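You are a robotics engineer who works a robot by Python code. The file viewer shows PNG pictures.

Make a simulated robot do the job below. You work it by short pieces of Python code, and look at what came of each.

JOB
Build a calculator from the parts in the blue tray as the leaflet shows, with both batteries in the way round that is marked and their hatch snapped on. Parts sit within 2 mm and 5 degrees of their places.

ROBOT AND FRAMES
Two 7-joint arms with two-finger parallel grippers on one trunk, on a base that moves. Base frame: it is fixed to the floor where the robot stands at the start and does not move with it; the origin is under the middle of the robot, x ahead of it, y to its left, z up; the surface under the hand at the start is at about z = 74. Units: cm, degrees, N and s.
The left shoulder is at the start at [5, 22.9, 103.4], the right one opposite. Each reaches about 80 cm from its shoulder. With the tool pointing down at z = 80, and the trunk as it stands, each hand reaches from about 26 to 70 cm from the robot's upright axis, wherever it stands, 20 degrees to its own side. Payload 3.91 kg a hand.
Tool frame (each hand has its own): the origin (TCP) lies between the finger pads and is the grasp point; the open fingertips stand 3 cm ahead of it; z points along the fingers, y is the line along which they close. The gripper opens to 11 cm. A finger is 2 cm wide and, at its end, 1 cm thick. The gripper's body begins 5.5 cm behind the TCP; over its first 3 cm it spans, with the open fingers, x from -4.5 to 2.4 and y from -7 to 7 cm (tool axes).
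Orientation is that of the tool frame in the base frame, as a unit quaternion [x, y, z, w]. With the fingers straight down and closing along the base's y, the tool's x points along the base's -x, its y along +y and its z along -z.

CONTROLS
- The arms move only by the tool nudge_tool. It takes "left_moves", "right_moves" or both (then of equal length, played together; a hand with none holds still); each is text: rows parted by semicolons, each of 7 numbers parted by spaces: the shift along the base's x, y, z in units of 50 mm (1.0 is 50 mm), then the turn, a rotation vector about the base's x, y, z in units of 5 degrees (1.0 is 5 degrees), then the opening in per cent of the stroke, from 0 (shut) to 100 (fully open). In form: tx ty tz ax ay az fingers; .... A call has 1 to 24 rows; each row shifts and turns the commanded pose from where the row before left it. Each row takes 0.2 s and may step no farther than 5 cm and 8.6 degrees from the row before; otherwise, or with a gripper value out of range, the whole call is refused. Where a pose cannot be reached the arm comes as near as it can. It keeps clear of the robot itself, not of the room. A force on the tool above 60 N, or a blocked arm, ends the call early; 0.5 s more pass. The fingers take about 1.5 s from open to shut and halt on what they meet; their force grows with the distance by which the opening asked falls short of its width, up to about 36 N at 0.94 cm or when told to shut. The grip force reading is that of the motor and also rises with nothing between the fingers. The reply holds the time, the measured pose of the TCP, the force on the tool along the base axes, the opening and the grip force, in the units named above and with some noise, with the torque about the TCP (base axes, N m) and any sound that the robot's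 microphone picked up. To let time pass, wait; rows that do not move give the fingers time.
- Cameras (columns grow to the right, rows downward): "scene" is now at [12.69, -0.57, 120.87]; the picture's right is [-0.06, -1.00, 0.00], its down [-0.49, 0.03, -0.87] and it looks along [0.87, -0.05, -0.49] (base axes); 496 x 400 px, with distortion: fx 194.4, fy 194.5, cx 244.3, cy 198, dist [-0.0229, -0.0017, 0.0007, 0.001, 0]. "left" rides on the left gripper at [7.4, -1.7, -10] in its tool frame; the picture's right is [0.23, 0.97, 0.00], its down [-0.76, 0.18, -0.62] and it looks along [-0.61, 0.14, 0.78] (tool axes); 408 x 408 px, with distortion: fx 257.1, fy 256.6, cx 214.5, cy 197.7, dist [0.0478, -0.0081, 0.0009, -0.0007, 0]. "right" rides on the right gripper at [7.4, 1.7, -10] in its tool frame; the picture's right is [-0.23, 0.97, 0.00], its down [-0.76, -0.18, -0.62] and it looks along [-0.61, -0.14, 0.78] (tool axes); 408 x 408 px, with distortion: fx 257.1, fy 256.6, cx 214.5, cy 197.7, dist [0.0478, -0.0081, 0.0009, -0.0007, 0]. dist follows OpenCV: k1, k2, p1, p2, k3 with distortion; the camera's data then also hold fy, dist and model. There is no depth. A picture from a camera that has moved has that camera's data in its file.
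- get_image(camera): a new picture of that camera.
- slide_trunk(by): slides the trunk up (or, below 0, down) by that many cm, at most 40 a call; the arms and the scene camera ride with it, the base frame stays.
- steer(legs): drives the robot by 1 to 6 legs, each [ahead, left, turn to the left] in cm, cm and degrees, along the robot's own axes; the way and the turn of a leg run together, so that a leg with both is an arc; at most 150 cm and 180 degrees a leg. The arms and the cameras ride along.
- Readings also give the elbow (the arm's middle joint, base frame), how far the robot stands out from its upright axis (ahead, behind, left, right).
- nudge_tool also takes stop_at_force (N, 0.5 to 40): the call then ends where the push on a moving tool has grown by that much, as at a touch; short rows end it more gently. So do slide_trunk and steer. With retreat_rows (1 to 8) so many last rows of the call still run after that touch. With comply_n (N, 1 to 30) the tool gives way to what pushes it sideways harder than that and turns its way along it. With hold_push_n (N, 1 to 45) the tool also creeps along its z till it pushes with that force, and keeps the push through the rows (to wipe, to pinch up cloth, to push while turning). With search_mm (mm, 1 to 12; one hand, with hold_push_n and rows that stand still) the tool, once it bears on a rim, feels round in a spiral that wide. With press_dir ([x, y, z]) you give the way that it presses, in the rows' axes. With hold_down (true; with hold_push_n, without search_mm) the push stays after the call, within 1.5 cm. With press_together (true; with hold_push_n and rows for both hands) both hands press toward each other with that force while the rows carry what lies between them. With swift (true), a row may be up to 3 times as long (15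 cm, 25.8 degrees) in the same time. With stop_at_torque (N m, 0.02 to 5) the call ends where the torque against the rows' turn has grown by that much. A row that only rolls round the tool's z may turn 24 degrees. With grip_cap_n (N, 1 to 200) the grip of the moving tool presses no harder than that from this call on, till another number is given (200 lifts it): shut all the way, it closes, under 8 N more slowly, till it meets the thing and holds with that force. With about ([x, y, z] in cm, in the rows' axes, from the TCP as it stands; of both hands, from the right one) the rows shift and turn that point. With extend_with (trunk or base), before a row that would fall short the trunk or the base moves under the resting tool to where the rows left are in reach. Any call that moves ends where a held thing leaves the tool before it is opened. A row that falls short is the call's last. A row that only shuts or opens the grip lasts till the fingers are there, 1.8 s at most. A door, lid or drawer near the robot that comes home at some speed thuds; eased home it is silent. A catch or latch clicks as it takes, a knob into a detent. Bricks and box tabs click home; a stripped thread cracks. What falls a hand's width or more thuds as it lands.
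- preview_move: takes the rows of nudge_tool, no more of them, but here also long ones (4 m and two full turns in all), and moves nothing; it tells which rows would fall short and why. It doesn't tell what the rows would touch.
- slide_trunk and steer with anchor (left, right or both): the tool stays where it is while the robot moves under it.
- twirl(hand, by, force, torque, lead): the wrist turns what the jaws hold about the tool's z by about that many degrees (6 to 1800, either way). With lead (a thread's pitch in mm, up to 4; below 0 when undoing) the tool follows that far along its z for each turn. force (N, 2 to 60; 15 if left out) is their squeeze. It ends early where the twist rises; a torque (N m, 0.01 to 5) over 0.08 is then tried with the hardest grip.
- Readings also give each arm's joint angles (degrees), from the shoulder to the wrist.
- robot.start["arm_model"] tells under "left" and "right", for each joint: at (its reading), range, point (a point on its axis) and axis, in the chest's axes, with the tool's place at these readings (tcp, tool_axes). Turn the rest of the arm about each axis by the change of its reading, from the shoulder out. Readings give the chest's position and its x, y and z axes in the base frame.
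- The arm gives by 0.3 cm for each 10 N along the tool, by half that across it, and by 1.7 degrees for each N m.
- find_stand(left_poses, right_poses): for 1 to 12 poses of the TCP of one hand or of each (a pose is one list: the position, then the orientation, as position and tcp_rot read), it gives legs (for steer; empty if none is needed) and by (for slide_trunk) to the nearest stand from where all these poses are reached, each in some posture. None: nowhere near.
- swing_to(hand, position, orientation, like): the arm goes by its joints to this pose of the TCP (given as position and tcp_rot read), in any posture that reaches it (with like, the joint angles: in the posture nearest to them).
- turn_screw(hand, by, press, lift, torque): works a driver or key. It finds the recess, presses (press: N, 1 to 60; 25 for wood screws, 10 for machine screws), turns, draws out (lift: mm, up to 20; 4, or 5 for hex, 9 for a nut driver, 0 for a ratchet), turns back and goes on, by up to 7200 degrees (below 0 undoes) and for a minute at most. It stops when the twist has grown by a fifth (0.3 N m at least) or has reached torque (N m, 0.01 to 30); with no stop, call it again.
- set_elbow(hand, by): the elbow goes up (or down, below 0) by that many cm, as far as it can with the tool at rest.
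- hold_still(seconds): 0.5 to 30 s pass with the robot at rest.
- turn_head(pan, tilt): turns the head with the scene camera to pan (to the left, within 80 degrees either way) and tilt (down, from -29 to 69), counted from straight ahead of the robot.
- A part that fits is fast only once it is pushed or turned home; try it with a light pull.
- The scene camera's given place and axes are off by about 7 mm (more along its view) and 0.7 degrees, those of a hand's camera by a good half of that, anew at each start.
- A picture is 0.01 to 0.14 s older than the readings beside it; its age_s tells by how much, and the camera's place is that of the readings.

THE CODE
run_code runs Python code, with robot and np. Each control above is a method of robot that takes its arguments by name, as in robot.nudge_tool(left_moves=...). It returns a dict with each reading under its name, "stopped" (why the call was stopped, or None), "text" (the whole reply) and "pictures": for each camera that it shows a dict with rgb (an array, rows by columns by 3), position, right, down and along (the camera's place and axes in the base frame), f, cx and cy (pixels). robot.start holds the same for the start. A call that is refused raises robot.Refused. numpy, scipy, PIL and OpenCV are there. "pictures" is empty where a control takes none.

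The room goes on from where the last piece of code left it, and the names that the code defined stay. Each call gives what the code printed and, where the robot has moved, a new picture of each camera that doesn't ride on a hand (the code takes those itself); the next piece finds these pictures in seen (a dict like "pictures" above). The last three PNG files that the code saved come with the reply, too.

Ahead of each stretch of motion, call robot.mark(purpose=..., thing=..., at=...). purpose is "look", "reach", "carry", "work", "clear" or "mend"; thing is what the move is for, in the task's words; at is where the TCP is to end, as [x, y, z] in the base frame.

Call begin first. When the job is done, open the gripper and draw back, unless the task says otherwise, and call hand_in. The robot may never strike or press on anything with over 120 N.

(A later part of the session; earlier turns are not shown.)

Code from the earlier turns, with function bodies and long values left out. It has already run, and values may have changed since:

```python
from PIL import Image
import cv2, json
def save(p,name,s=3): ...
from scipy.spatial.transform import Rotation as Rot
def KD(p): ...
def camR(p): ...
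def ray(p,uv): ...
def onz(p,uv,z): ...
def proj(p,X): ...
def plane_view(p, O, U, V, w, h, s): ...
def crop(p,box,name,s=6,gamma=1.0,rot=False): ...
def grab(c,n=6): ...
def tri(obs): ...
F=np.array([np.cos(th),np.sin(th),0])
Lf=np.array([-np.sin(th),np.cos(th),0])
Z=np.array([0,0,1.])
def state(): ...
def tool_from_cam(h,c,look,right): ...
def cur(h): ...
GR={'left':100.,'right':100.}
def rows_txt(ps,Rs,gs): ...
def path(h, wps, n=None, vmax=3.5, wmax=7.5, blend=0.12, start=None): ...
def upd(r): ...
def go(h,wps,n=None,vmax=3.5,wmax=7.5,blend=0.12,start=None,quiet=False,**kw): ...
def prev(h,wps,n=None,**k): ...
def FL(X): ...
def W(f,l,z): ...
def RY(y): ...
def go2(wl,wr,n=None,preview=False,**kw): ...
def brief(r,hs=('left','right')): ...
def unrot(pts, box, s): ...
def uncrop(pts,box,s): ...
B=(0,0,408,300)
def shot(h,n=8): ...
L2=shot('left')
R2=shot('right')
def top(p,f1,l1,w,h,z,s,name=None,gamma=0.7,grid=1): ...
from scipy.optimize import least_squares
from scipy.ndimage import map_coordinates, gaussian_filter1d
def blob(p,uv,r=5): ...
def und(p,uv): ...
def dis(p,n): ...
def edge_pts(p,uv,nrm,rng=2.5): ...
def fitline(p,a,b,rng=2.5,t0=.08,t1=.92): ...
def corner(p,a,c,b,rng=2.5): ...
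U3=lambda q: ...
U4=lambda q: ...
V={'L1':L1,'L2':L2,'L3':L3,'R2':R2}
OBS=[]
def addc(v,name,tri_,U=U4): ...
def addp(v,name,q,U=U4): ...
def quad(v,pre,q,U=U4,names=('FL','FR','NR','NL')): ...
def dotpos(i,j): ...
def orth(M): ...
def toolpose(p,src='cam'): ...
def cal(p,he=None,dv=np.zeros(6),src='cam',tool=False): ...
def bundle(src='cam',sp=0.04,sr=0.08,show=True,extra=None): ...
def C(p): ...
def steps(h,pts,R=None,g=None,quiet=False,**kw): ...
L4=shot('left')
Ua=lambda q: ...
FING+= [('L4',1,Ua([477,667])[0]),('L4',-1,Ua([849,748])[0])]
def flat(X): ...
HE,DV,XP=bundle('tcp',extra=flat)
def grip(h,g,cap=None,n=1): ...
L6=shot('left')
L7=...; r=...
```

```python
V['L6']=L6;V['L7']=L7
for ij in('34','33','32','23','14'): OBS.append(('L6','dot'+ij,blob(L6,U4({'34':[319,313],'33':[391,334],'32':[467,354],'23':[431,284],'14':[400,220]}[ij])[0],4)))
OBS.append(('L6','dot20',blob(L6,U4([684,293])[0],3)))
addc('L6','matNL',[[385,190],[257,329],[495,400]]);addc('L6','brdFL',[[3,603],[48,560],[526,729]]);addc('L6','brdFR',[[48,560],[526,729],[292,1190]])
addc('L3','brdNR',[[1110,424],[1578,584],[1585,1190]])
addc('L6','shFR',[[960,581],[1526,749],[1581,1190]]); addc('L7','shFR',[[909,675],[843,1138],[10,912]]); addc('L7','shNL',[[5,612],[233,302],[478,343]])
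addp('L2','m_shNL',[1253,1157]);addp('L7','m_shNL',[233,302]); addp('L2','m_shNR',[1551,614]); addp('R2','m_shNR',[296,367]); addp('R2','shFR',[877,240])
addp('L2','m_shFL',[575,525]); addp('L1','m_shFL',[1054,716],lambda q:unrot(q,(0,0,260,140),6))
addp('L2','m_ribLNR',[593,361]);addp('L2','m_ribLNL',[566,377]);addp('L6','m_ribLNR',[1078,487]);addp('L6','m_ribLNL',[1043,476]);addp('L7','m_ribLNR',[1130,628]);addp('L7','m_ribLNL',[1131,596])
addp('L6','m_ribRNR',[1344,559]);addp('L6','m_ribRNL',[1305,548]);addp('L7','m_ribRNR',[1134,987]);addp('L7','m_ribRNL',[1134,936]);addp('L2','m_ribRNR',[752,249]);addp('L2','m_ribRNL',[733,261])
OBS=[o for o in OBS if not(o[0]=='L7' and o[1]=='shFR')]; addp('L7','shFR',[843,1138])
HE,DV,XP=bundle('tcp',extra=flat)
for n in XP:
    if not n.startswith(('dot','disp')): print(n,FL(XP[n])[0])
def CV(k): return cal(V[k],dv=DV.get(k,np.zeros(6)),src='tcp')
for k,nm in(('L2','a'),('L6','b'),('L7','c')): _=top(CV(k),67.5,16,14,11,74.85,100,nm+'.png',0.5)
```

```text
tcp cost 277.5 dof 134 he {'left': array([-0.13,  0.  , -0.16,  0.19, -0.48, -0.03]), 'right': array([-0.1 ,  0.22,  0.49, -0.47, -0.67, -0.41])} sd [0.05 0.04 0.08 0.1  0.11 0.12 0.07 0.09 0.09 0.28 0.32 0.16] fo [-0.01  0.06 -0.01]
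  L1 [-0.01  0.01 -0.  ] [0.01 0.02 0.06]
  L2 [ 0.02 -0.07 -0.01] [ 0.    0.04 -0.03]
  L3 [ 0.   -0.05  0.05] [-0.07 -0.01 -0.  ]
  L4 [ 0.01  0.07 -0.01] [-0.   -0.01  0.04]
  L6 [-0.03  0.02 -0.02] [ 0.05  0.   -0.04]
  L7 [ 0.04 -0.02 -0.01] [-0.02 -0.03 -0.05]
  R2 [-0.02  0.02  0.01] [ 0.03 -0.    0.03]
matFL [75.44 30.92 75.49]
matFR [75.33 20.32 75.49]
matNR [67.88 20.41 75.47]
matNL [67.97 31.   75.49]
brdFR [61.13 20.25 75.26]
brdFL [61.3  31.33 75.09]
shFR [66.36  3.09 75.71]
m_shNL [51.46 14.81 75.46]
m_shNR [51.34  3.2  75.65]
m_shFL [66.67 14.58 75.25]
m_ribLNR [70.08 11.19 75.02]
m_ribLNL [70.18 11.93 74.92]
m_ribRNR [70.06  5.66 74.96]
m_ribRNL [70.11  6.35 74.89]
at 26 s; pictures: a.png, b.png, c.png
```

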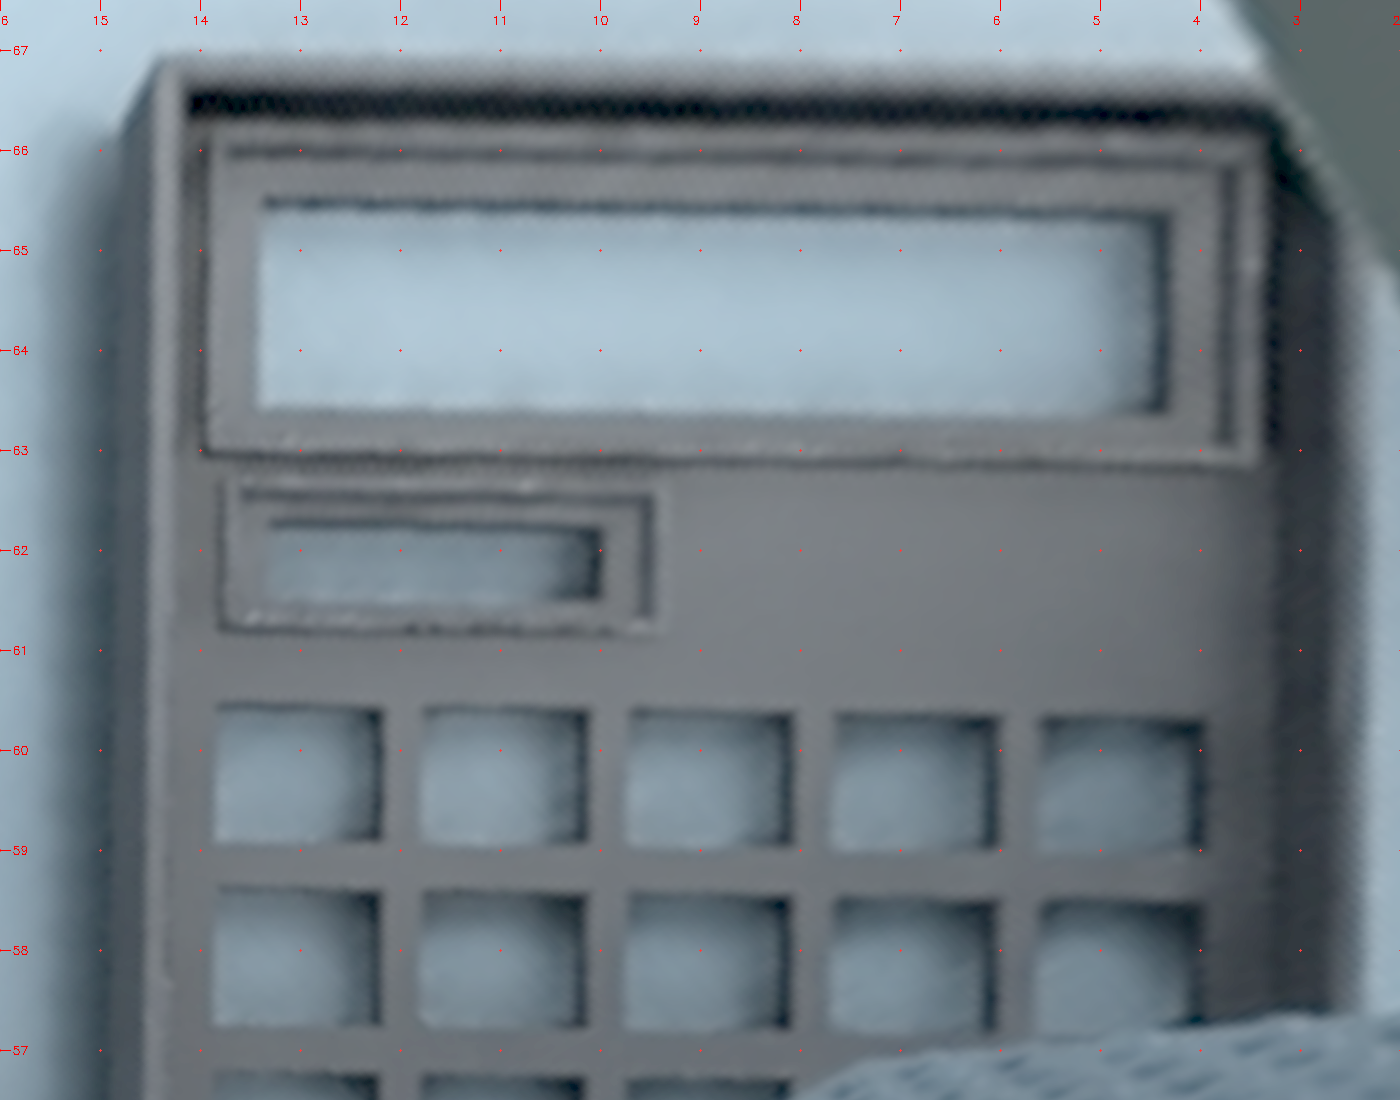

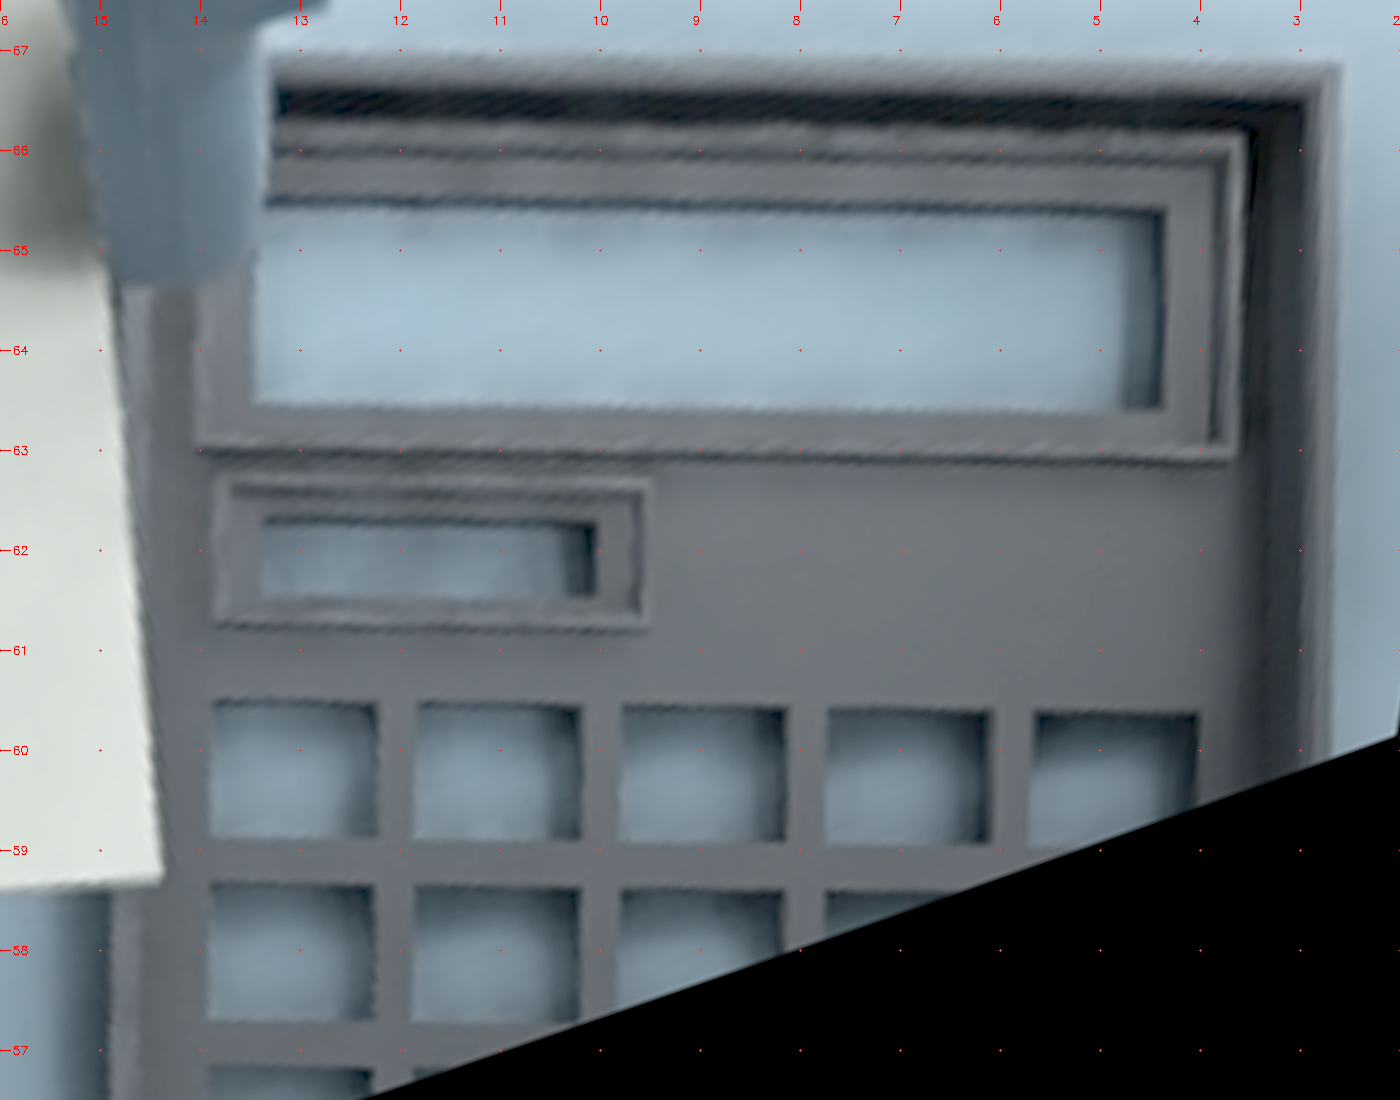

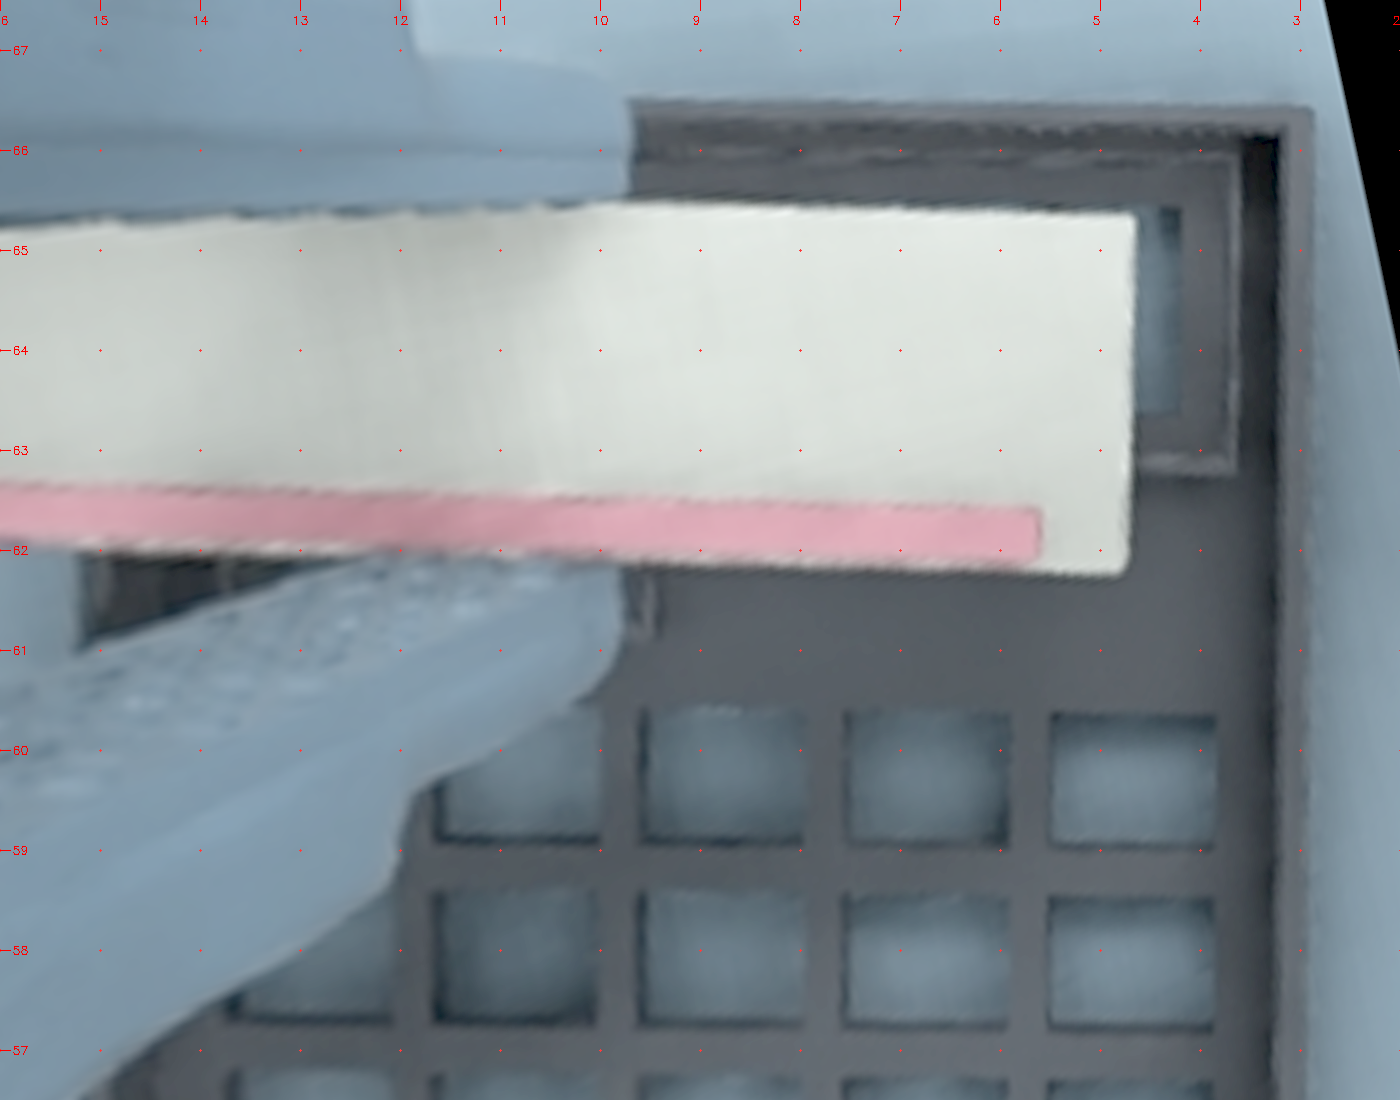

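```python
for v_,n,uv in OBS:
    if n in XP:
        e=np.linalg.norm(proj(CV(v_),XP[n])[0]-uv)
        if e>0.8: print(v_,n,round(e,1))
OBS=[o for o in OBS if not(o[0]=='L6' and o[1]=='dot20')]
def occl(p,extra=[]):
    q=cal(p,tool=True); m=np.zeros((408,408),np.uint8); w=p['w']/2
    boxes=list(extra)
    for s in(1,-1):
        boxes+=[((-1.05,1.05),(s*w,s*(w+1.1)),(-5.5,3.05)),((-1.25,1.25),(s*w,s*(w+1.8)),(-5.5,0.7))]
    for bx in boxes:
        uv=proj(q,[[x,y,z] for x in bx[0] for y in bx[1] for z in bx[2]]); uv=uv[uv[:,0]>-5000]
        cv2.fillConvexPoly(m,cv2.convexHull(uv.round().astype(np.int32)),1)
    a,b=((203,268) if p['h']=='left' else (284,224))
    cv2.fillConvexPoly(m,np.array([[0,a],[408,b],[408,408],[0,408]],np.int32),1)
    m=cv2.dilate(m,np.ones((7,7),np.uint8)); m[:3]=1;m[:,:3]=1;m[:,-3:]=1; return m
def PT(pose,X): # part frame (a ahead,b left,z abs) -> base ; pose=(f,l,deg)
    X=np.array(X,float).reshape(-1,3); c,s=np.cos(np.radians(pose[2])),np.sin(np.radians(pose[2]))
    return np.outer(pose[0]+c*X[:,0]-s*X[:,1],F)+np.outer(pose[1]+s*X[:,0]+c*X[:,1],Lf)+np.outer(X[:,2],Z)
def find_edges(q,mask,A,Bp,out,pol,rng=2.0,thr=3.0,step=1.5,trim=0.15):
    Ln=np.linalg.norm(Bp-A); t=np.linspace(trim/Ln,1-trim/Ln,max(3,int(Ln*14/step)))[:,None]; X=A+(Bp-A)*t
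    uv=proj(q,X); ok=(uv>2).all(1)&(uv<405).all(1); X=X[ok];uv=uv[ok]
    ok=mask[uv[:,1].round().astype(int),uv[:,0].round().astype(int)]==0; X=X[ok];uv=uv[ok]
    if len(X)==0: return np.zeros((0,2))
    d=proj(q,X+(Bp-A)*1e-3)-uv; d/=np.linalg.norm(d,axis=1)[:,None]; n=np.c_[-d[:,1],d[:,0]]; n*=np.sign(((proj(q,X+out*1e-2)-uv)*n).sum(1))[:,None]
    s=np.arange(-rng-2,rng+2.01,0.1); Q=uv[:,None,:]+s[None,:,None]*n[:,None,:]
    if 'spl' not in q:
        from scipy.ndimage import spline_filter; q['spl']=[spline_filter(q['rgb'][...,c].astype(float),3) for c in range(3)]
    prof=np.stack([map_coordinates(q['spl'][c],[Q[...,1],Q[...,0]],order=3,prefilter=False,mode='mirror') for c in range(3)],-1)
    G=gaussian_filter1d(prof,4,axis=1,order=1)*10
    g=np.linalg.norm(G,axis=2)/1.73 if pol==0 else pol*G.mean(2)
    g[:,np.abs(s)>rng]=-1e9; k=g.argmax(1); ok=(g.max(1)>thr)&(np.abs(s[k])<rng-.15)
    return (uv+s[k][:,None]*n)[ok]
def line_res(q,A,Bp,nn):
    Rc=np.array([q['right'],q['down'],q['along']]); l=np.cross((A-q['position'])@Rc.T,(Bp-q['position'])@Rc.T)
    return ((nn*l[...,:2]).sum(-1)+l[...,2])/np.hypot(l[...,0],l[...,1])*257
def rect(a0,a1,b0,b1,z): # 4 edges with outward normals: far,near,left,right
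    return [([a1,b0,z],[a1,b1,z],[1,0,0]),([a0,b0,z],[a0,b1,z],[-1,0,0]),([a0,b1,z],[a1,b1,z],[0,1,0]),([a0,b0,z],[a1,b0,z],[0,-1,0])]
SH=dict(f=58.93,l=8.85,ang=-0.85,z0=74.65,zb=74.45,zt=75.55,ha=7.55,hb=5.8,pa=1.855,pb=2.075,ka=0.70,kb=0.85,a0=0.85,wa=5.53,wha=1.05,whb=4.6,sa=2.98,sb=2.85,sha=0.4,shb=1.7)
def shell_edges(S):
    E=[]; holes=[(S['wa'],0,S['wha'],S['whb']),(S['sa'],S['sb'],S['sha'],S['shb'])]
    for i in range(4):
        for j in range(-2,3):
            if j==2 and i==3: continue
            holes.append((S['a0']-S['pa']*2.5,j*S['pb'],S['ka']+S['pa']/2,S['kb']) if (j==2 and i==2) else (S['a0']-S['pa']*i,j*S['pb'],S['ka'],S['kb']))
    for a,b,ha,hb in holes:
        E+=[e+('ht',) for e in rect(a-ha,a+ha,b-hb,b+hb,S['z0'])]
    E+=[e+('ot',) for e in rect(-S['ha'],S['ha'],-S['hb'],S['hb'],S['zt'])]+[e+('ob',) for e in rect(-S['ha'],S['ha'],-S['hb'],S['hb'],S['zb'])]
    pose=(S['f'],S['l'],S['ang'])
    return PT(pose,[e[0] for e in E]),PT(pose,[e[1] for e in E]),PT((0,0,S['ang']),[e[2] for e in E]),[e[3] for e in E]
def shell_obs(q,mask,S,rng=2.0,kinds=('ht','ot','ob')):
    A,Bp,N,K=shell_edges(S); I=[];UV=[];BI=[]
    for i in range(len(K)):
        if K[i] not in kinds: continue
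        face=(q['position']-A[i])@N[i]
        if K[i]=='ht': pol,bi=((0,0) if face>0 else (1,1))
        elif K[i]=='ot':
            if face>0: continue
            pol,bi=1,0
        else:
            if face<0: continue
            pol,bi=1,0
        e=find_edges(q,mask,A[i],Bp[i],N[i],pol,rng); I+=[i]*len(e); UV+=list(e)
    return np.array(I),np.array(UV)
def overlay(q,A,Bp,name,pts=None,box=(0,0,408,260),s=4,gamma=0.55):
    a=(255*(q['rgb'][box[1]:box[3],box[0]:box[2]]/255.)**gamma).astype(np.uint8); a=cv2.resize(a,None,fx=s,fy=s,interpolation=cv2.INTER_CUBIC)
    T=lambda uv:((uv-box[:2]+.5)*s-.5)
    for x,y in zip(A,Bp):
        uv=proj(q,np.linspace(x,y,12)); uv=uv[uv[:,0]>-5000]
        if len(uv)>1: cv2.polylines(a,[(T(uv)*16).astype(np.int32)],False,(255,40,40),1,cv2.LINE_AA,4)
    if pts is not None:
        for e in T(np.array(pts)): cv2.circle(a,tuple(int(round(x)) for x in e),1,(255,255,0),-1)
    Image.fromarray(a[::-1,::-1]).save(name)
DBOX=[((-5.1,5.1),(-1.45,1.45),(2.7,3.15))]
MASK={'L2':occl(L2),'L6':occl(L6,DBOX),'L7':occl(L7,DBOX),'R2':occl(R2)}
def bundle2(sp=0.04,sr=0.08,rng=2.0,show=True):
    global HE,DV,XP,SH
    cnt={}
    for v_,n,uv in OBS: cnt.setdefault(n,[]).append((v_,uv))
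    names=[n for n in cnt if len(cnt[n])>1]; vs=sorted({v_ for n in names for v_,_ in cnt[n]}|set(MASK)); ix={n:i for i,n in enumerate(names)}
    X0=np.array([tri([(CV(v_),uv) for v_,uv in cnt[n]])[0] for n in names]); ks=list(SH)
    byv={v_:([ix[n] for a,n,uv in OBS if a==v_ and n in ix],np.array([uv for a,n,uv in OBS if a==v_ and n in ix]),np.array([0.15 if n.startswith('dot') else (0.7 if n.startswith('m_') else 0.35) for a,n,uv in OBS if a==v_ and n in ix])) for v_ in vs}
    EO={}
    for v_ in MASK:
        I,uv=shell_obs(CV(v_),MASK[v_],SH,rng); EO[v_]=(I,und(V[v_],uv),uv)
    n0=15+6*len(vs); n1=n0+len(ks)
    def un(x): return {'left':x[:6],'right':x[6:12]},x[12:15],x[15:n0].reshape(-1,6),dict(zip(ks,x[n0:n1])),x[n1:].reshape(-1,3)
    def res(x):
        he,fo,dv,S,X=un(x); o=[]; A,Bp,_,_=shell_edges(S)
        for k,v_ in enumerate(vs):
            I,uv,sg=byv[v_]; q=cal(V[v_],he[V[v_]['h']],dv[k],'tcp')
            if len(I): o.append(((proj(q,X[I])-uv)/sg[:,None]).ravel())
            if v_ in EO: o.append(line_res(q,A[EO[v_][0]],Bp[EO[v_][0]],EO[v_][1])/1.0)
        for v_,sg,uv in FING: o.append((proj(cal(V[v_],he[V[v_]['h']],tool=True),[0.92+fo[0],sg*(V[v_]['w']/2+fo[1]),3+fo[2]])[0]-uv)/0.4)
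        o+= [x[:12]/np.tile([.35,.35,.35,.4,.4,.4],2),fo/np.array([.05,.05,.05]),(dv/np.array([sp]*3+[sr]*3)).ravel(),flat(dict(zip(names,X)))]
        return np.concatenate(o)
    s=least_squares(res,np.r_[HE['left'],HE['right'],np.zeros(3),np.ravel([DV.get(v_,np.zeros(6)) for v_ in vs]),[SH[k] for k in ks],X0.ravel()],loss='soft_l1',f_scale=1,max_nfev=15)
    HE,fo,dv,SH,X=un(s.x); DV=dict(zip(vs,dv)); XP=dict(zip(names,X))
    if show:
        print('cost',round(s.cost,1),len(s.fun),HE,fo); print({k:round(float(x),3) for k,x in SH.items()})
        for k,v_ in enumerate(vs): print(' ',v_,FL(dv[k][:3])[0],dv[k][3:])
    return EO
EO=bundle2(rng=2.5,show=False); EO=bundle2(rng=1.6)
A_,B_,_,_=shell_edges(SH)
for k,nm in(('L2','a'),('L7','b')): overlay(CV(k),A_,B_,nm+'.png',EO[k][2])
```

```text
L6 dot20 14.0
L7 m_shNL 1.4
L6 m_ribRNL 0.8
cost 135.7 3729 {'left': array([-0.04, -0.03, -0.22,  0.07, -0.61,  0.02]), 'right': array([-0.08,  0.27,  0.48, -0.28, -0.63, -0.4 ])} [ 0.    0.08 -0.  ]
{'f': 58.926, 'l': 8.87, 'ang': -0.762, 'z0': 74.787, 'zb': 74.598, 'zt': 75.511, 'ha': 7.612, 'hb': 5.919, 'pa': 1.85, 'pb': 2.07, 'ka': 0.695, 'kb': 0.848, 'a0': 0.807, 'wa': 5.564, 'wha': 1.06, 'whb': 4.598, 'sa': 2.957, 'sb': 2.803, 'sha': 0.416, 'shb': 1.692}
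  L1 [-0.01  0.02  0.  ] [0.03 0.01 0.05]
  L2 [ 0.03 -0.05 -0.03] [-0.03  0.07 -0.01]
  L3 [ 0.   -0.05  0.05] [-0.04 -0.01 -0.02]
  L4 [ 0.02  0.06 -0.  ] [ 0.01 -0.01  0.02]
  L6 [-0.07 -0.03  0.04] [0.06 0.02 0.01]
  L7 [ 0.09  0.02 -0.05] [ 0.   -0.03 -0.25]
  R2 [-0.03  0.04 -0.01] [ 0.02 -0.01  0.05]
at 26 s; pictures: a.png, b.png
```

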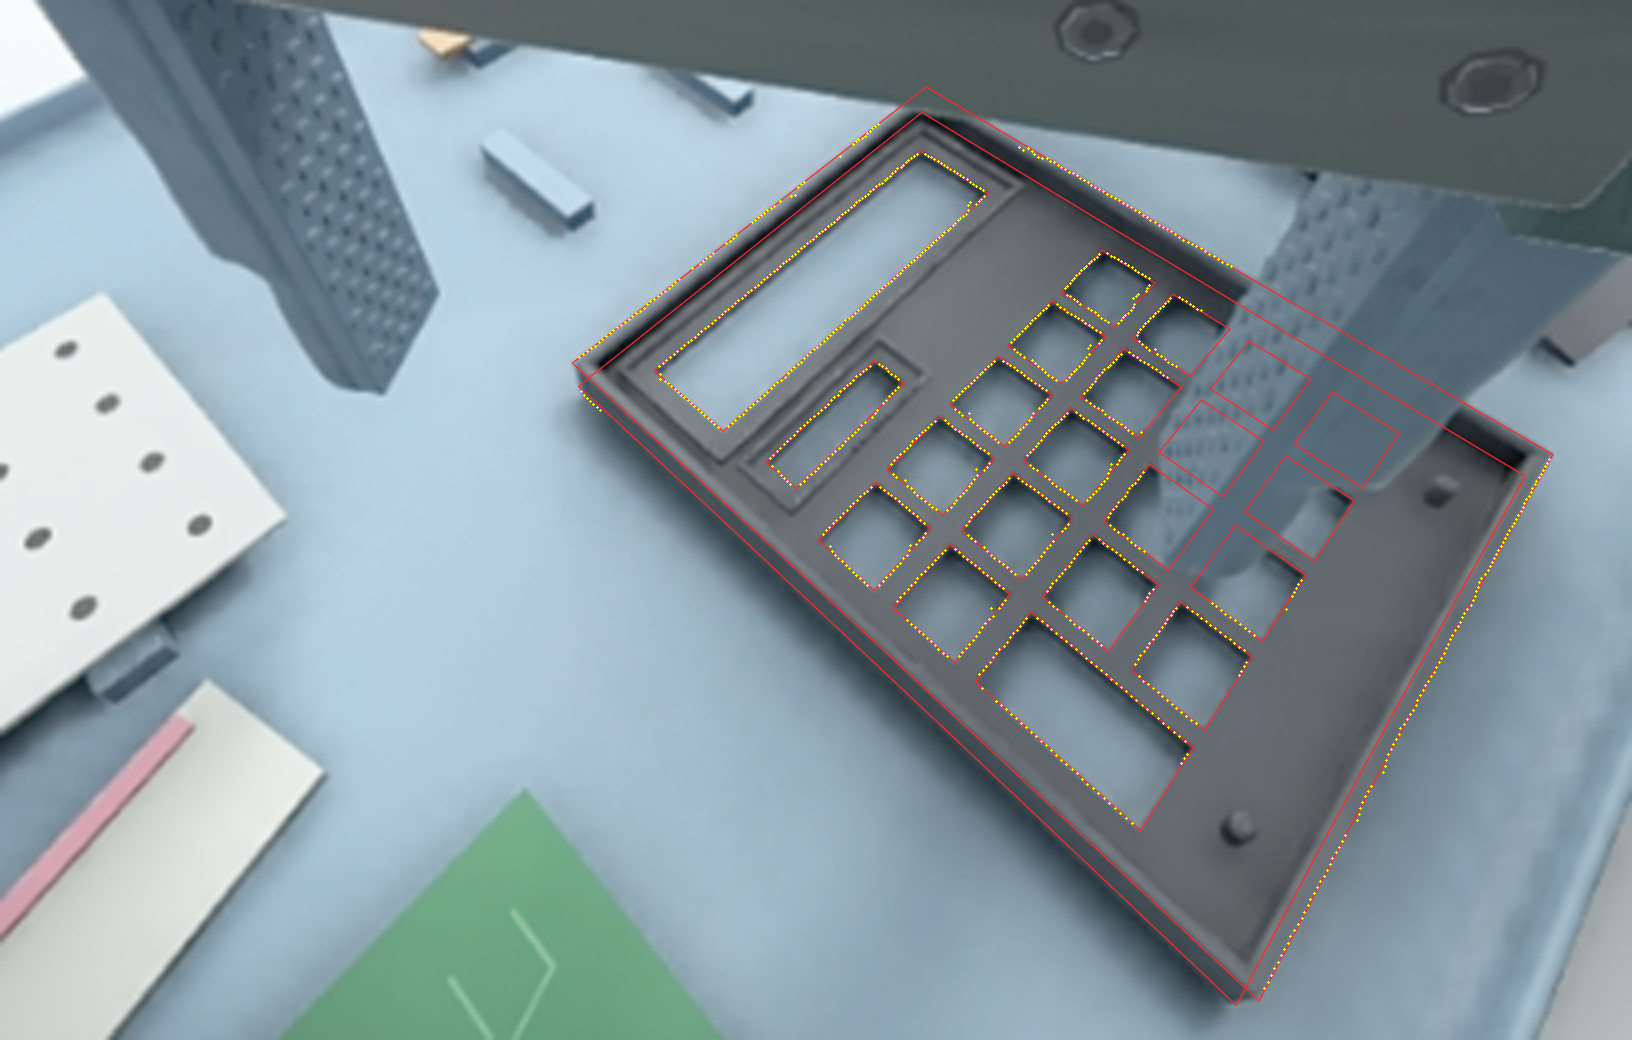

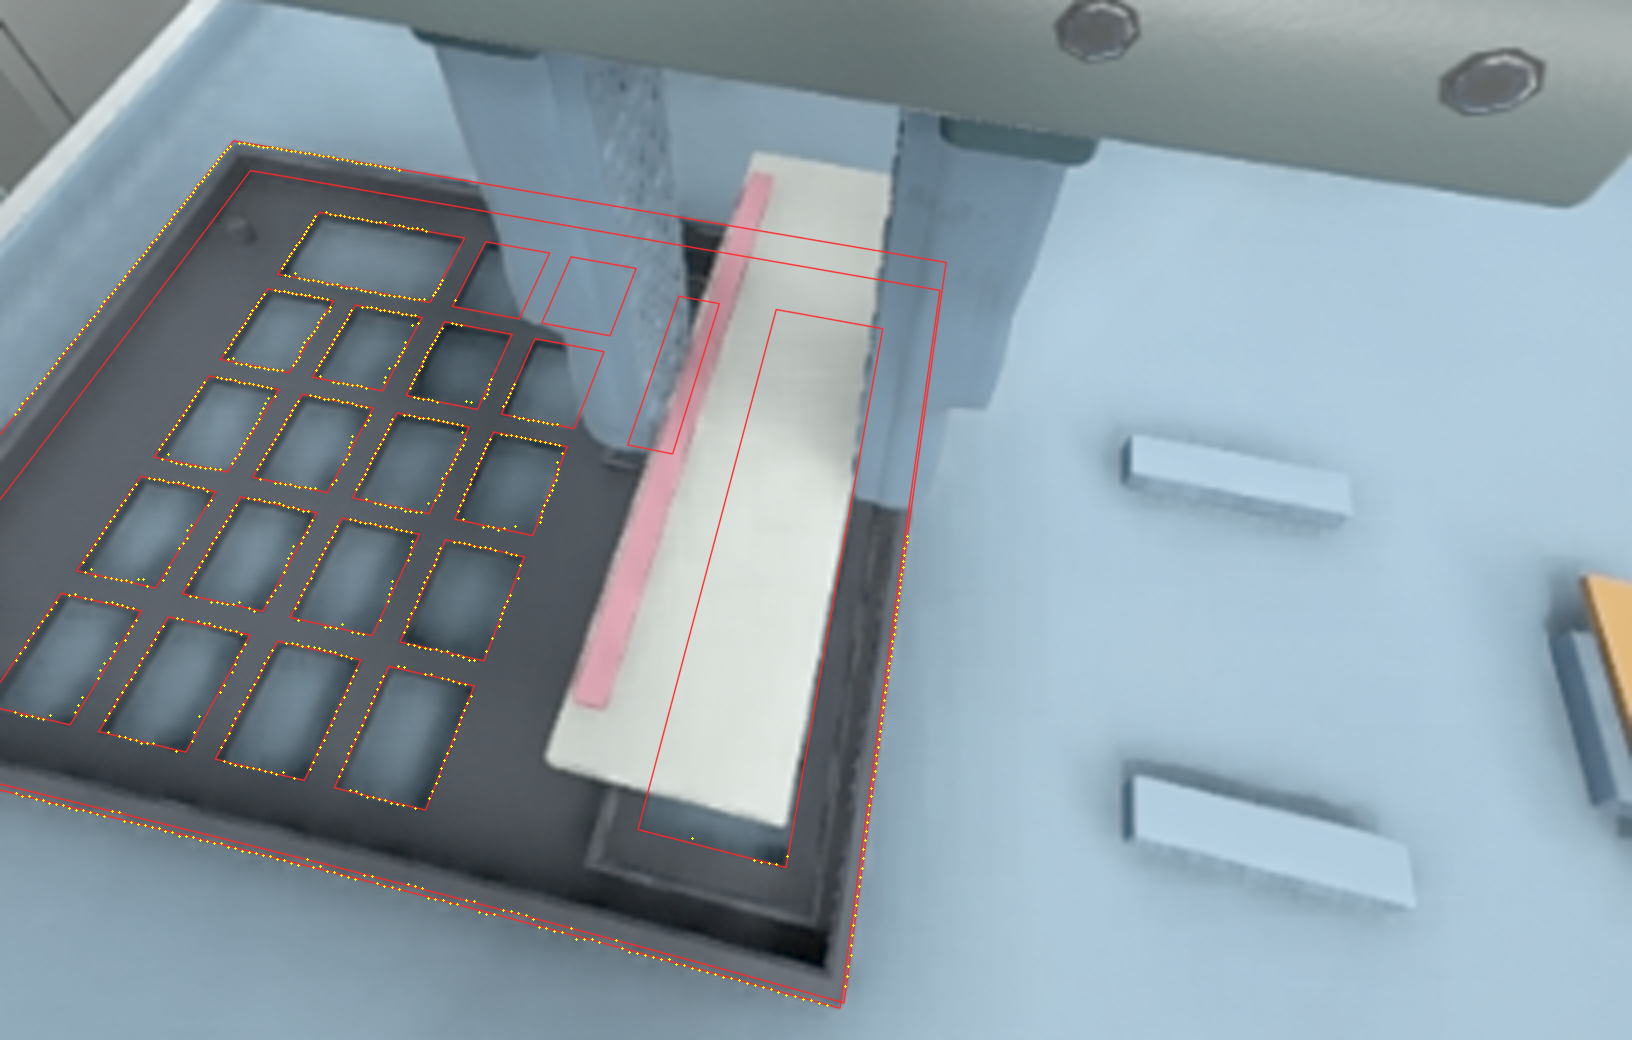

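```python
def locate(p,boxes=[],kinds=('ht',),name=None,sp=0.1,sr=0.15,mask=None):
    m=occl(p,boxes); dv=np.zeros(6)
    if mask is not None: m=m|mask
    for rng in(2.8,1.8,1.4):
        I,uv=shell_obs(cal(p,dv=dv,src='tcp'),m,SH,rng,kinds); nn=und(p,uv); A,Bp,_,_=shell_edges(SH)
        s=least_squares(lambda x:np.r_[line_res(cal(p,dv=x,src='tcp'),A[I],Bp[I],nn)/0.8,x/np.array([sp,sp,.06,.08,.08,sr*2])],dv,loss='soft_l1'); dv=s.x
    q=cal(p,dv=dv,src='tcp'); print('locate n',len(I),'rms %.2f'%(0.8*np.sqrt(np.mean(s.fun[:-6]**2))),'dv',FL(dv[:3])[0],dv[3:])
    if name: overlay(q,A,Bp,name,uv)
    return q
def fit_rect(q,mask,c,ang,hx,hy,z,ax=(np.array([1.,0,0]),np.array([0,1.,0])),pol=0,rngs=(4,2,1.5),free=(1,1),sides=(0,1,2,3),name=None):
    def E(x):
        cs,sn=np.cos(np.radians(x[2])),np.sin(np.radians(x[2])); ex=ax[0]*cs+ax[1]*sn; ey=-ax[0]*sn+ax[1]*cs; M=np.array([ex,ey,Z]); o=ax[0]*x[0]+ax[1]*x[1]
        R_=rect(-x[3],x[3],-x[4],x[4],z); return np.array([e[0] for e in R_])@M+o,np.array([e[1] for e in R_])@M+o,np.array([e[2] for e in R_])@M
    x0=np.array([c[0],c[1],ang,hx,hy],float); x=x0.copy()
    for rng in rngs:
        A,Bp,N=E(x); I=[];UV=[]
        for i in sides:
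            e=find_edges(q,mask,A[i],Bp[i],N[i],pol,rng); I+=[i]*len(e); UV+=list(e)
        nn=und(q,UV); I=np.array(I)
        s=least_squares(lambda x:np.r_[line_res(q,E(x)[0][I],E(x)[1][I],nn)/0.5,(x-x0)/np.array([3,3,20,0.2 if free[0] else .001,0.2 if free[1] else .001])],x,loss='soft_l1'); x=s.x
    print('rect',np.round(x,3).tolist(),'n',np.bincount(I,minlength=4),'rms %.2f'%(0.5*np.sqrt(np.mean(s.fun[:-5]**2))))
    if name: overlay(q,E(x)[0],E(x)[1],name,UV)
    return x
SH.update(zb=74.45,hb=5.83,zt=75.62,ha=7.57); EO=bundle2(rng=2.2)
hd=fit_rect(cal(L7,tool=True),occl(L7),(0,0),0,5,1.4,2.83,pol=-1)
q=locate(L7,DBOX)
def goal(q,hd,zt,ab,yaw,z):
    # pose (as the readings give it) that puts the held rectangle's middle over shell point ab
    tgt=PT((SH['f'],SH['l'],SH['ang']),[ab[0],ab[1],0])[0]
    Rg=RY(SH['ang']+yaw+hd[2]); tg=tgt-Rg.apply([hd[0],hd[1],zt]); tg[2]=z
    now=q['t']+q['Rt']@[hd[0],hd[1],zt]; dR=Rg*Rot.from_matrix(q['Rt']).inv()
    print('part off by',FL(now-tgt)[0],'turn needed',np.degrees(dR.as_rotvec()))
    return q['tcp']+tg-q['t'], dR*Rot.from_quat(q['quat'])
pg,Rg=goal(q,hd,2.83,(SH['wa'],0),90,78.95)
robot.mark(purpose='carry',thing='display',at=(pg-Z*.3).tolist())
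r=go('left',[(pg+Z*.6,Rg),(pg,)],n=5)
L8=shot('left'); hd=fit_rect(cal(L8,tool=True),occl(L8),(0,0),0,5,1.4,2.83,pol=-1); q=locate(L8,DBOX,name='a.png'); pg,Rg=goal(q,hd,2.83,(SH['wa'],0),90,78.7)
```

```text
cost 199.3 3746 {'left': array([-0.04, -0.03, -0.2 ,  0.06, -0.62,  0.02]), 'right': array([-0.17,  0.27,  0.42, -0.29, -0.21, -0.37])} [ 0.01  0.08 -0.  ]
{'f': 58.932, 'l': 8.888, 'ang': -0.771, 'z0': 74.783, 'zb': 74.397, 'zt': 75.515, 'ha': 7.595, 'hb': 5.896, 'pa': 1.848, 'pb': 2.066, 'ka': 0.693, 'kb': 0.848, 'a0': 0.806, 'wa': 5.554, 'wha': 1.059, 'whb': 4.584, 'sa': 2.952, 'sb': 2.801, 'sha': 0.415, 'shb': 1.689}
  L1 [-0.02  0.01  0.  ] [0.02 0.02 0.04]
  L2 [ 0.03 -0.05 -0.04] [-0.02  0.05 -0.01]
  L3 [ 0.   -0.05  0.05] [-0.04 -0.01 -0.02]
  L4 [ 0.02  0.06 -0.  ] [ 0.01 -0.01  0.02]
  L6 [-0.06 -0.02  0.03] [0.07 0.02 0.01]
  L7 [ 0.09  0.03 -0.05] [ 0.02 -0.04 -0.31]
  R2 [-0.02  0.02  0.01] [ 0.01 -0.01  0.04]
rect [0.051, 0.012, 0.135, 5.049, 1.42] n [26 20 61 34] rms 0.24
locate n 806 rms 0.27 dv [ 0.1   0.05 -0.05] [-0.03 -0.01 -0.23]
part off by [-0.31  0.34 78.26] turn needed [-0.13  0.04  0.89]
left FLz [64.59  8.74 78.94] yaw 89.94 z [-0.002, 0.001, -1.0] F [0.1 0.4 0. ] T [0.   0.02 0.01] w 2.76 gf 12.9 q [80.7, 6.9, -86.4, 72.4, 80.5, -89.6, 154.8]
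t 27.4 chest [17.39, 3.57, 103.49] stopped None ["left joints allow a turn about the tool's z of: [320.0, -20.0]"]
rect [0.046, 0.017, 0.046, 5.057, 1.42] n [26 20 62 34] rms 0.16
locate n 768 rms 0.27 dv [-0.02  0.06  0.01] [ 0.03 -0.03  0.09]
part off by [ 0.06 -0.05 76.12] turn needed [-0.13 -0.04 -0.75]
at 27 s; pictures: scene, a.png
```

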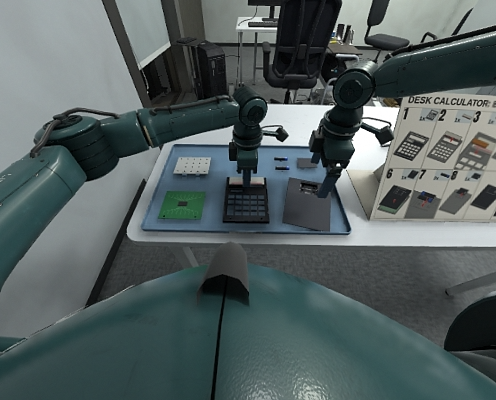

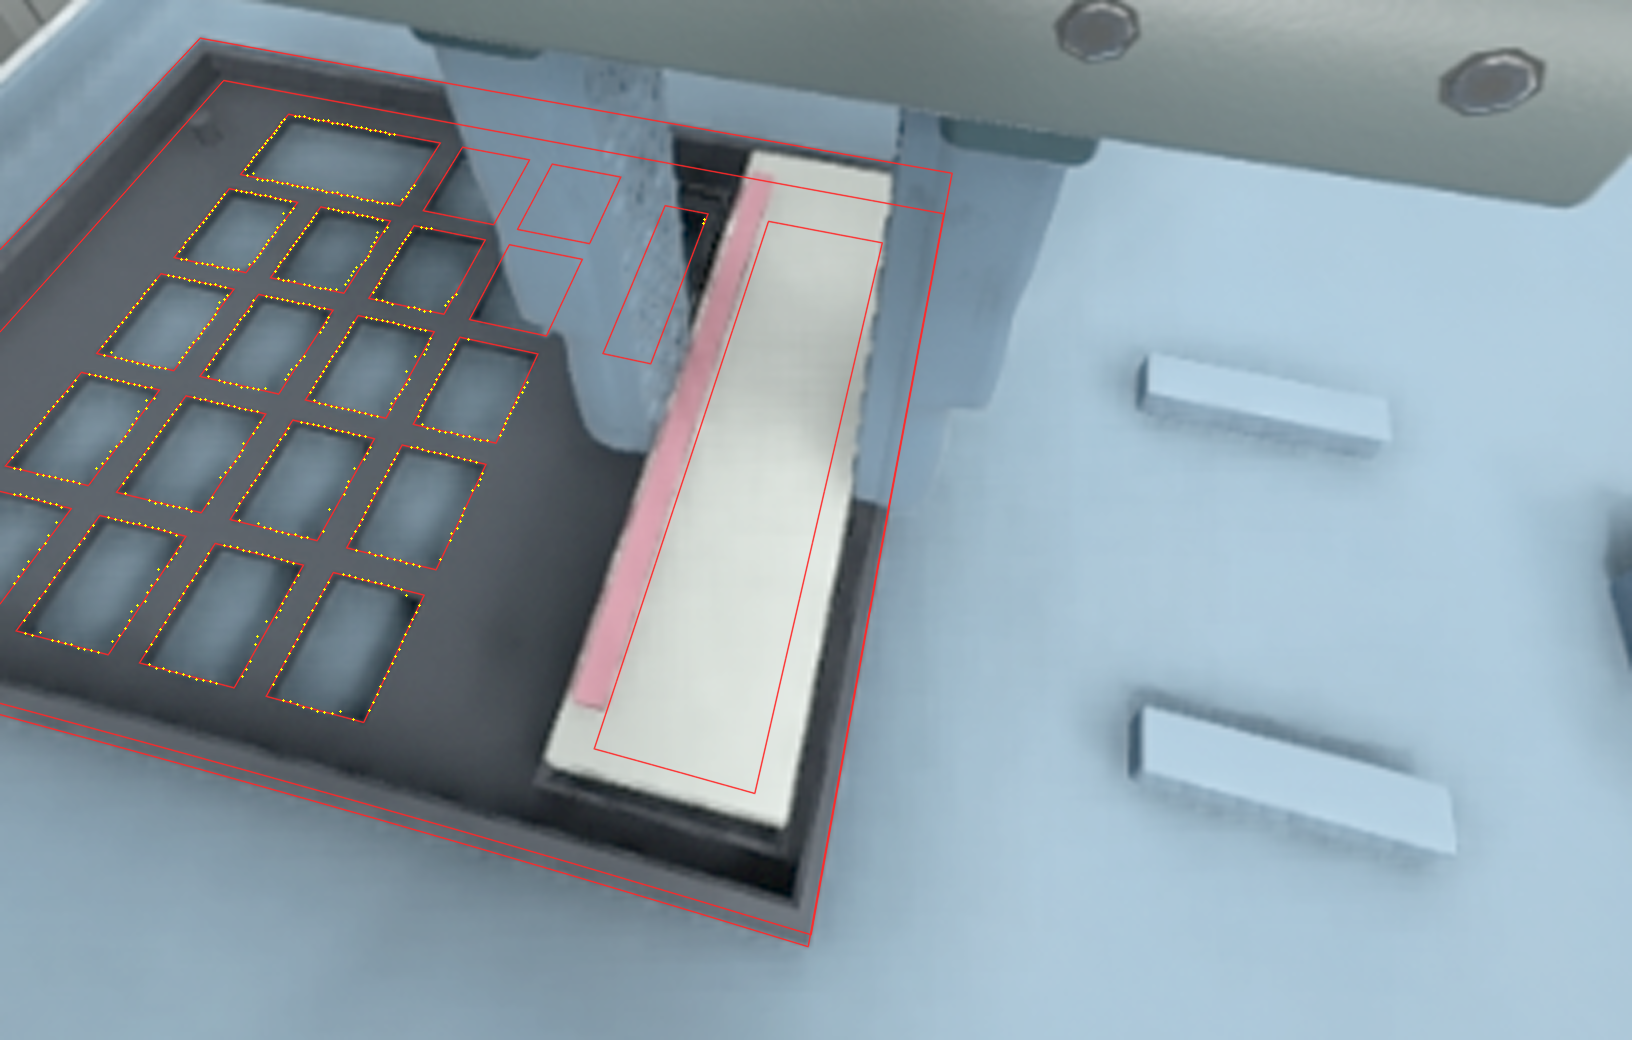

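```python
def part_goal(h,pg,Rg,k=0.8):
    p0,R0_=cur(h); p=p0+(pg-p0)*[k,k,1]; return p,Rot.from_rotvec((Rg*R0_.inv()).as_rotvec()*k)*R0_
pg[2]=78.6; p1,R1_=part_goal('left',pg,Rg)
r=go('left',[(p1,R1_)],n=3)
L9=shot('left'); hd=fit_rect(cal(L9,tool=True),occl(L9),(0,0),0,5,1.4,2.83,pol=-1); q=locate(L9,DBOX,name='a.png'); pg,Rg=goal(q,hd,2.83,(SH['wa'],0),90,78.55)
```

```text
left FLz [64.48  8.89 78.68] yaw 89.37 z [-0.0, -0.007, -1.0] F [ 0.5 -0.9  1.9] T [-0.    0.01  0.05] w 2.76 gf 13.3 q [80.2, 7.4, -86.4, 73.1, 80.2, -89.0, 154.4]
t 28.3 chest [17.39, 3.58, 103.49] stopped None ["left joints allow a turn about the tool's z of: [320.0, -20.0]"]
rect [0.043, 0.016, 0.052, 5.059, 1.421] n [26 20 62 34] rms 0.17
locate n 752 rms 0.26 dv [ 0.02 -0.03 -0.04] [ 0.02 -0.02  0.08]
part off by [ 0.   -0.01 75.81] turn needed [ 0.36 -0.14 -0.17]
at 28 s; pictures: scene, a.png
```

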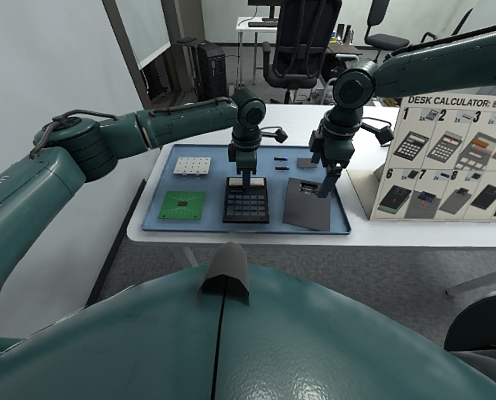

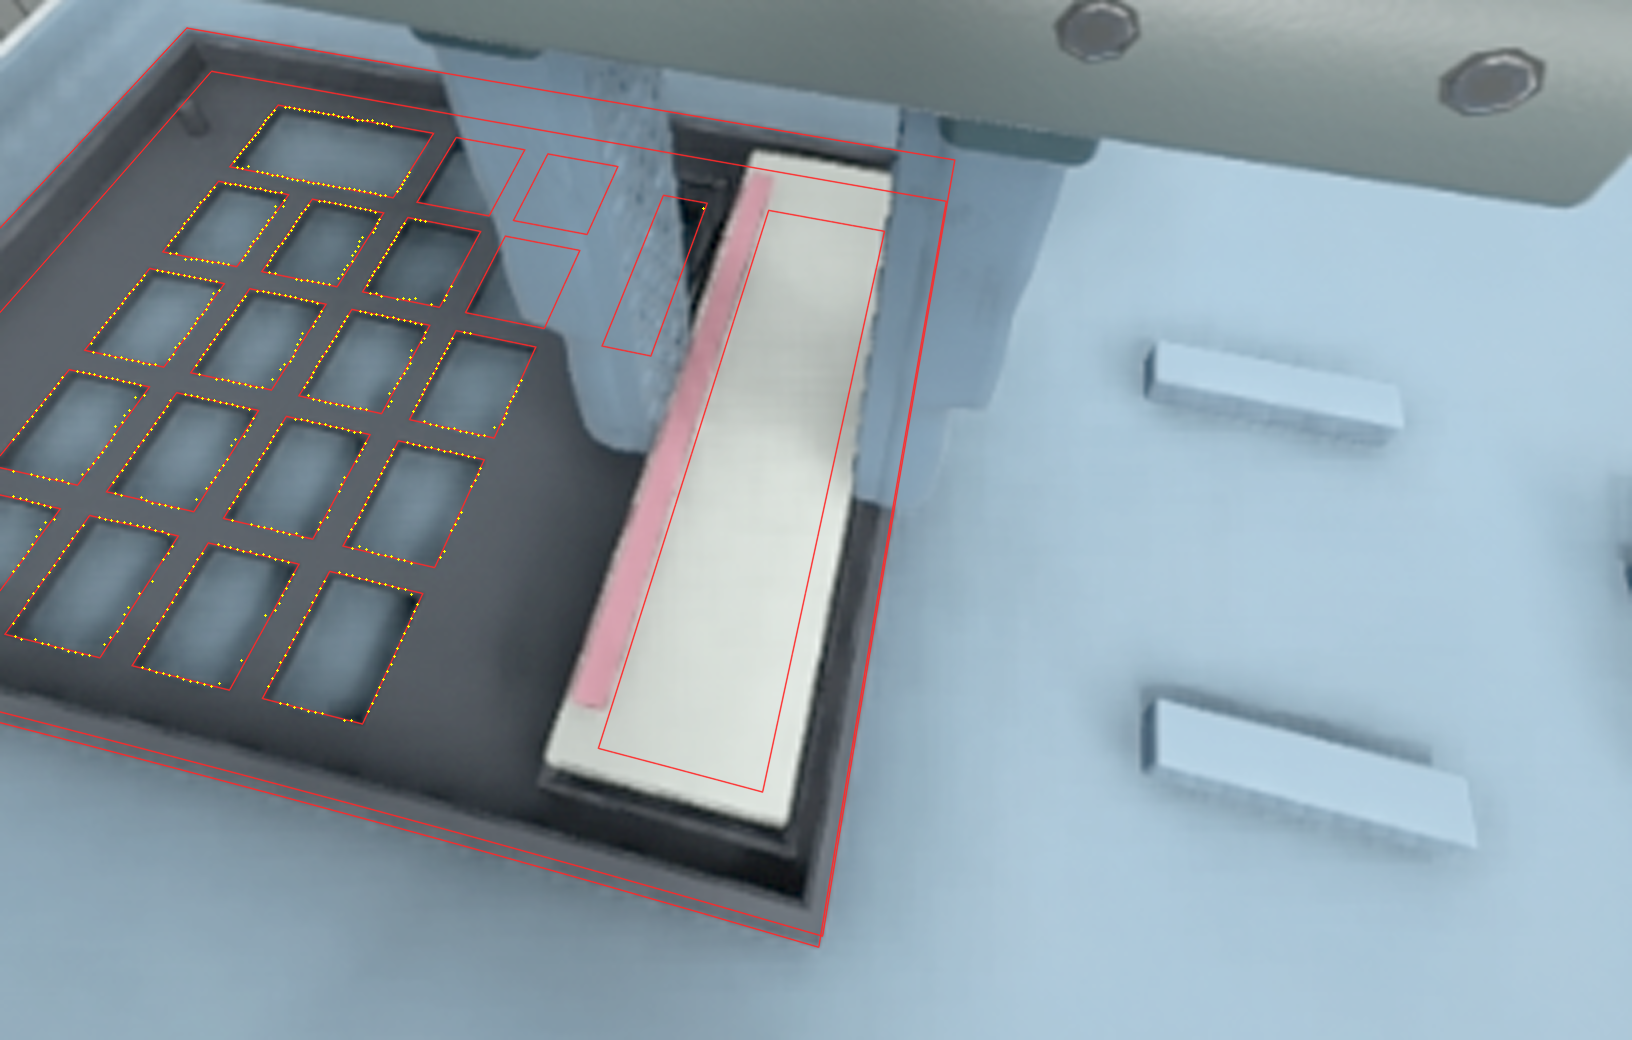

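```python
r=upd(robot.hold_still(seconds=0.5)); brief(r,['left'])
```

```text
left FLz [64.48  8.9  78.67] yaw 89.37 z [-0.0, -0.007, -1.0] F [ 0.5 -1.   1.3] T [-0.01 -0.    0.02] w 2.76 gf 13.1 q [80.2, 7.5, -86.4, 73.1, 80.2, -89.0, 154.3]
t 28.8 chest [17.38, 3.58, 103.49] stopped None ['left_mean force: [0.25, -0.44, 0.73]', 'right_mean force: [-0.02, 0.07, -0.23]']
at 29 s; pictures: scene
```

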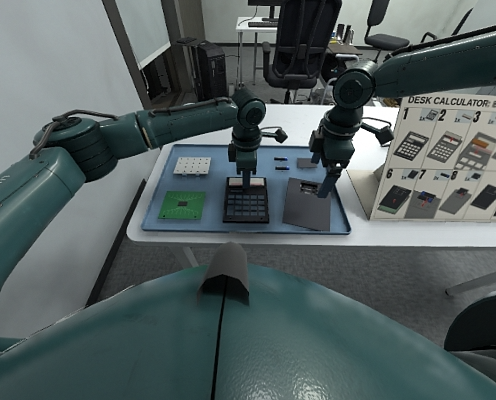

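```python
r=steps('left',[cur('left')[0]+Z*0.06])
L9=shot('left'); q=locate(L9,DBOX); pg,Rg=goal(q,hd,2.83,(SH['wa'],0),90,78.7)
if np.linalg.norm((pg-q['tcp'])[:2])<0.045:
    robot.mark(purpose='clear',thing='display',at=cur('left')[0].tolist())
    r=grip('left',30)
    L10=shot('left'); q=locate(L10,[((-5.3,5.3),(-1.6,1.6),(3.4,4))]); crop(L10,(130,30,290,250),'a.png',6,0.55,rot=True)
    _=top(q,67.5,16,14,7,74.95,100,'b.png',0.5)
    x=fit_rect(q,occl(L10),(64.48,8.81),-.77,1.42,5.03,75.08,ax=(F,Lf),pol=-1); print(FL(PT((SH['f'],SH['l'],SH['ang']),[SH['wa'],0,0])))
```

```text
left FLz [64.63  8.82 78.74] yaw 89.43 z [-0.002, -0.006, -1.0] F [ 0.4  0.3 -0.3] T [-0.01  0.03 -0.03] w 2.76 gf 12.9 q [80.3, 7.4, -86.3, 72.8, 80.3, -89.1, 154.2]
t 29.4 chest [17.39, 3.58, 103.49] stopped None ["left joints allow a turn about the tool's z of: [320.0, -20.0]"]
locate n 746 rms 0.25 dv [-0.07  0.06 -0.09] [-0.   -0.04  0.01]
part off by [ 0.06  0.01 75.82] turn needed [ 0.29 -0.19 -0.16]
at 29 s; pictures: scene
```

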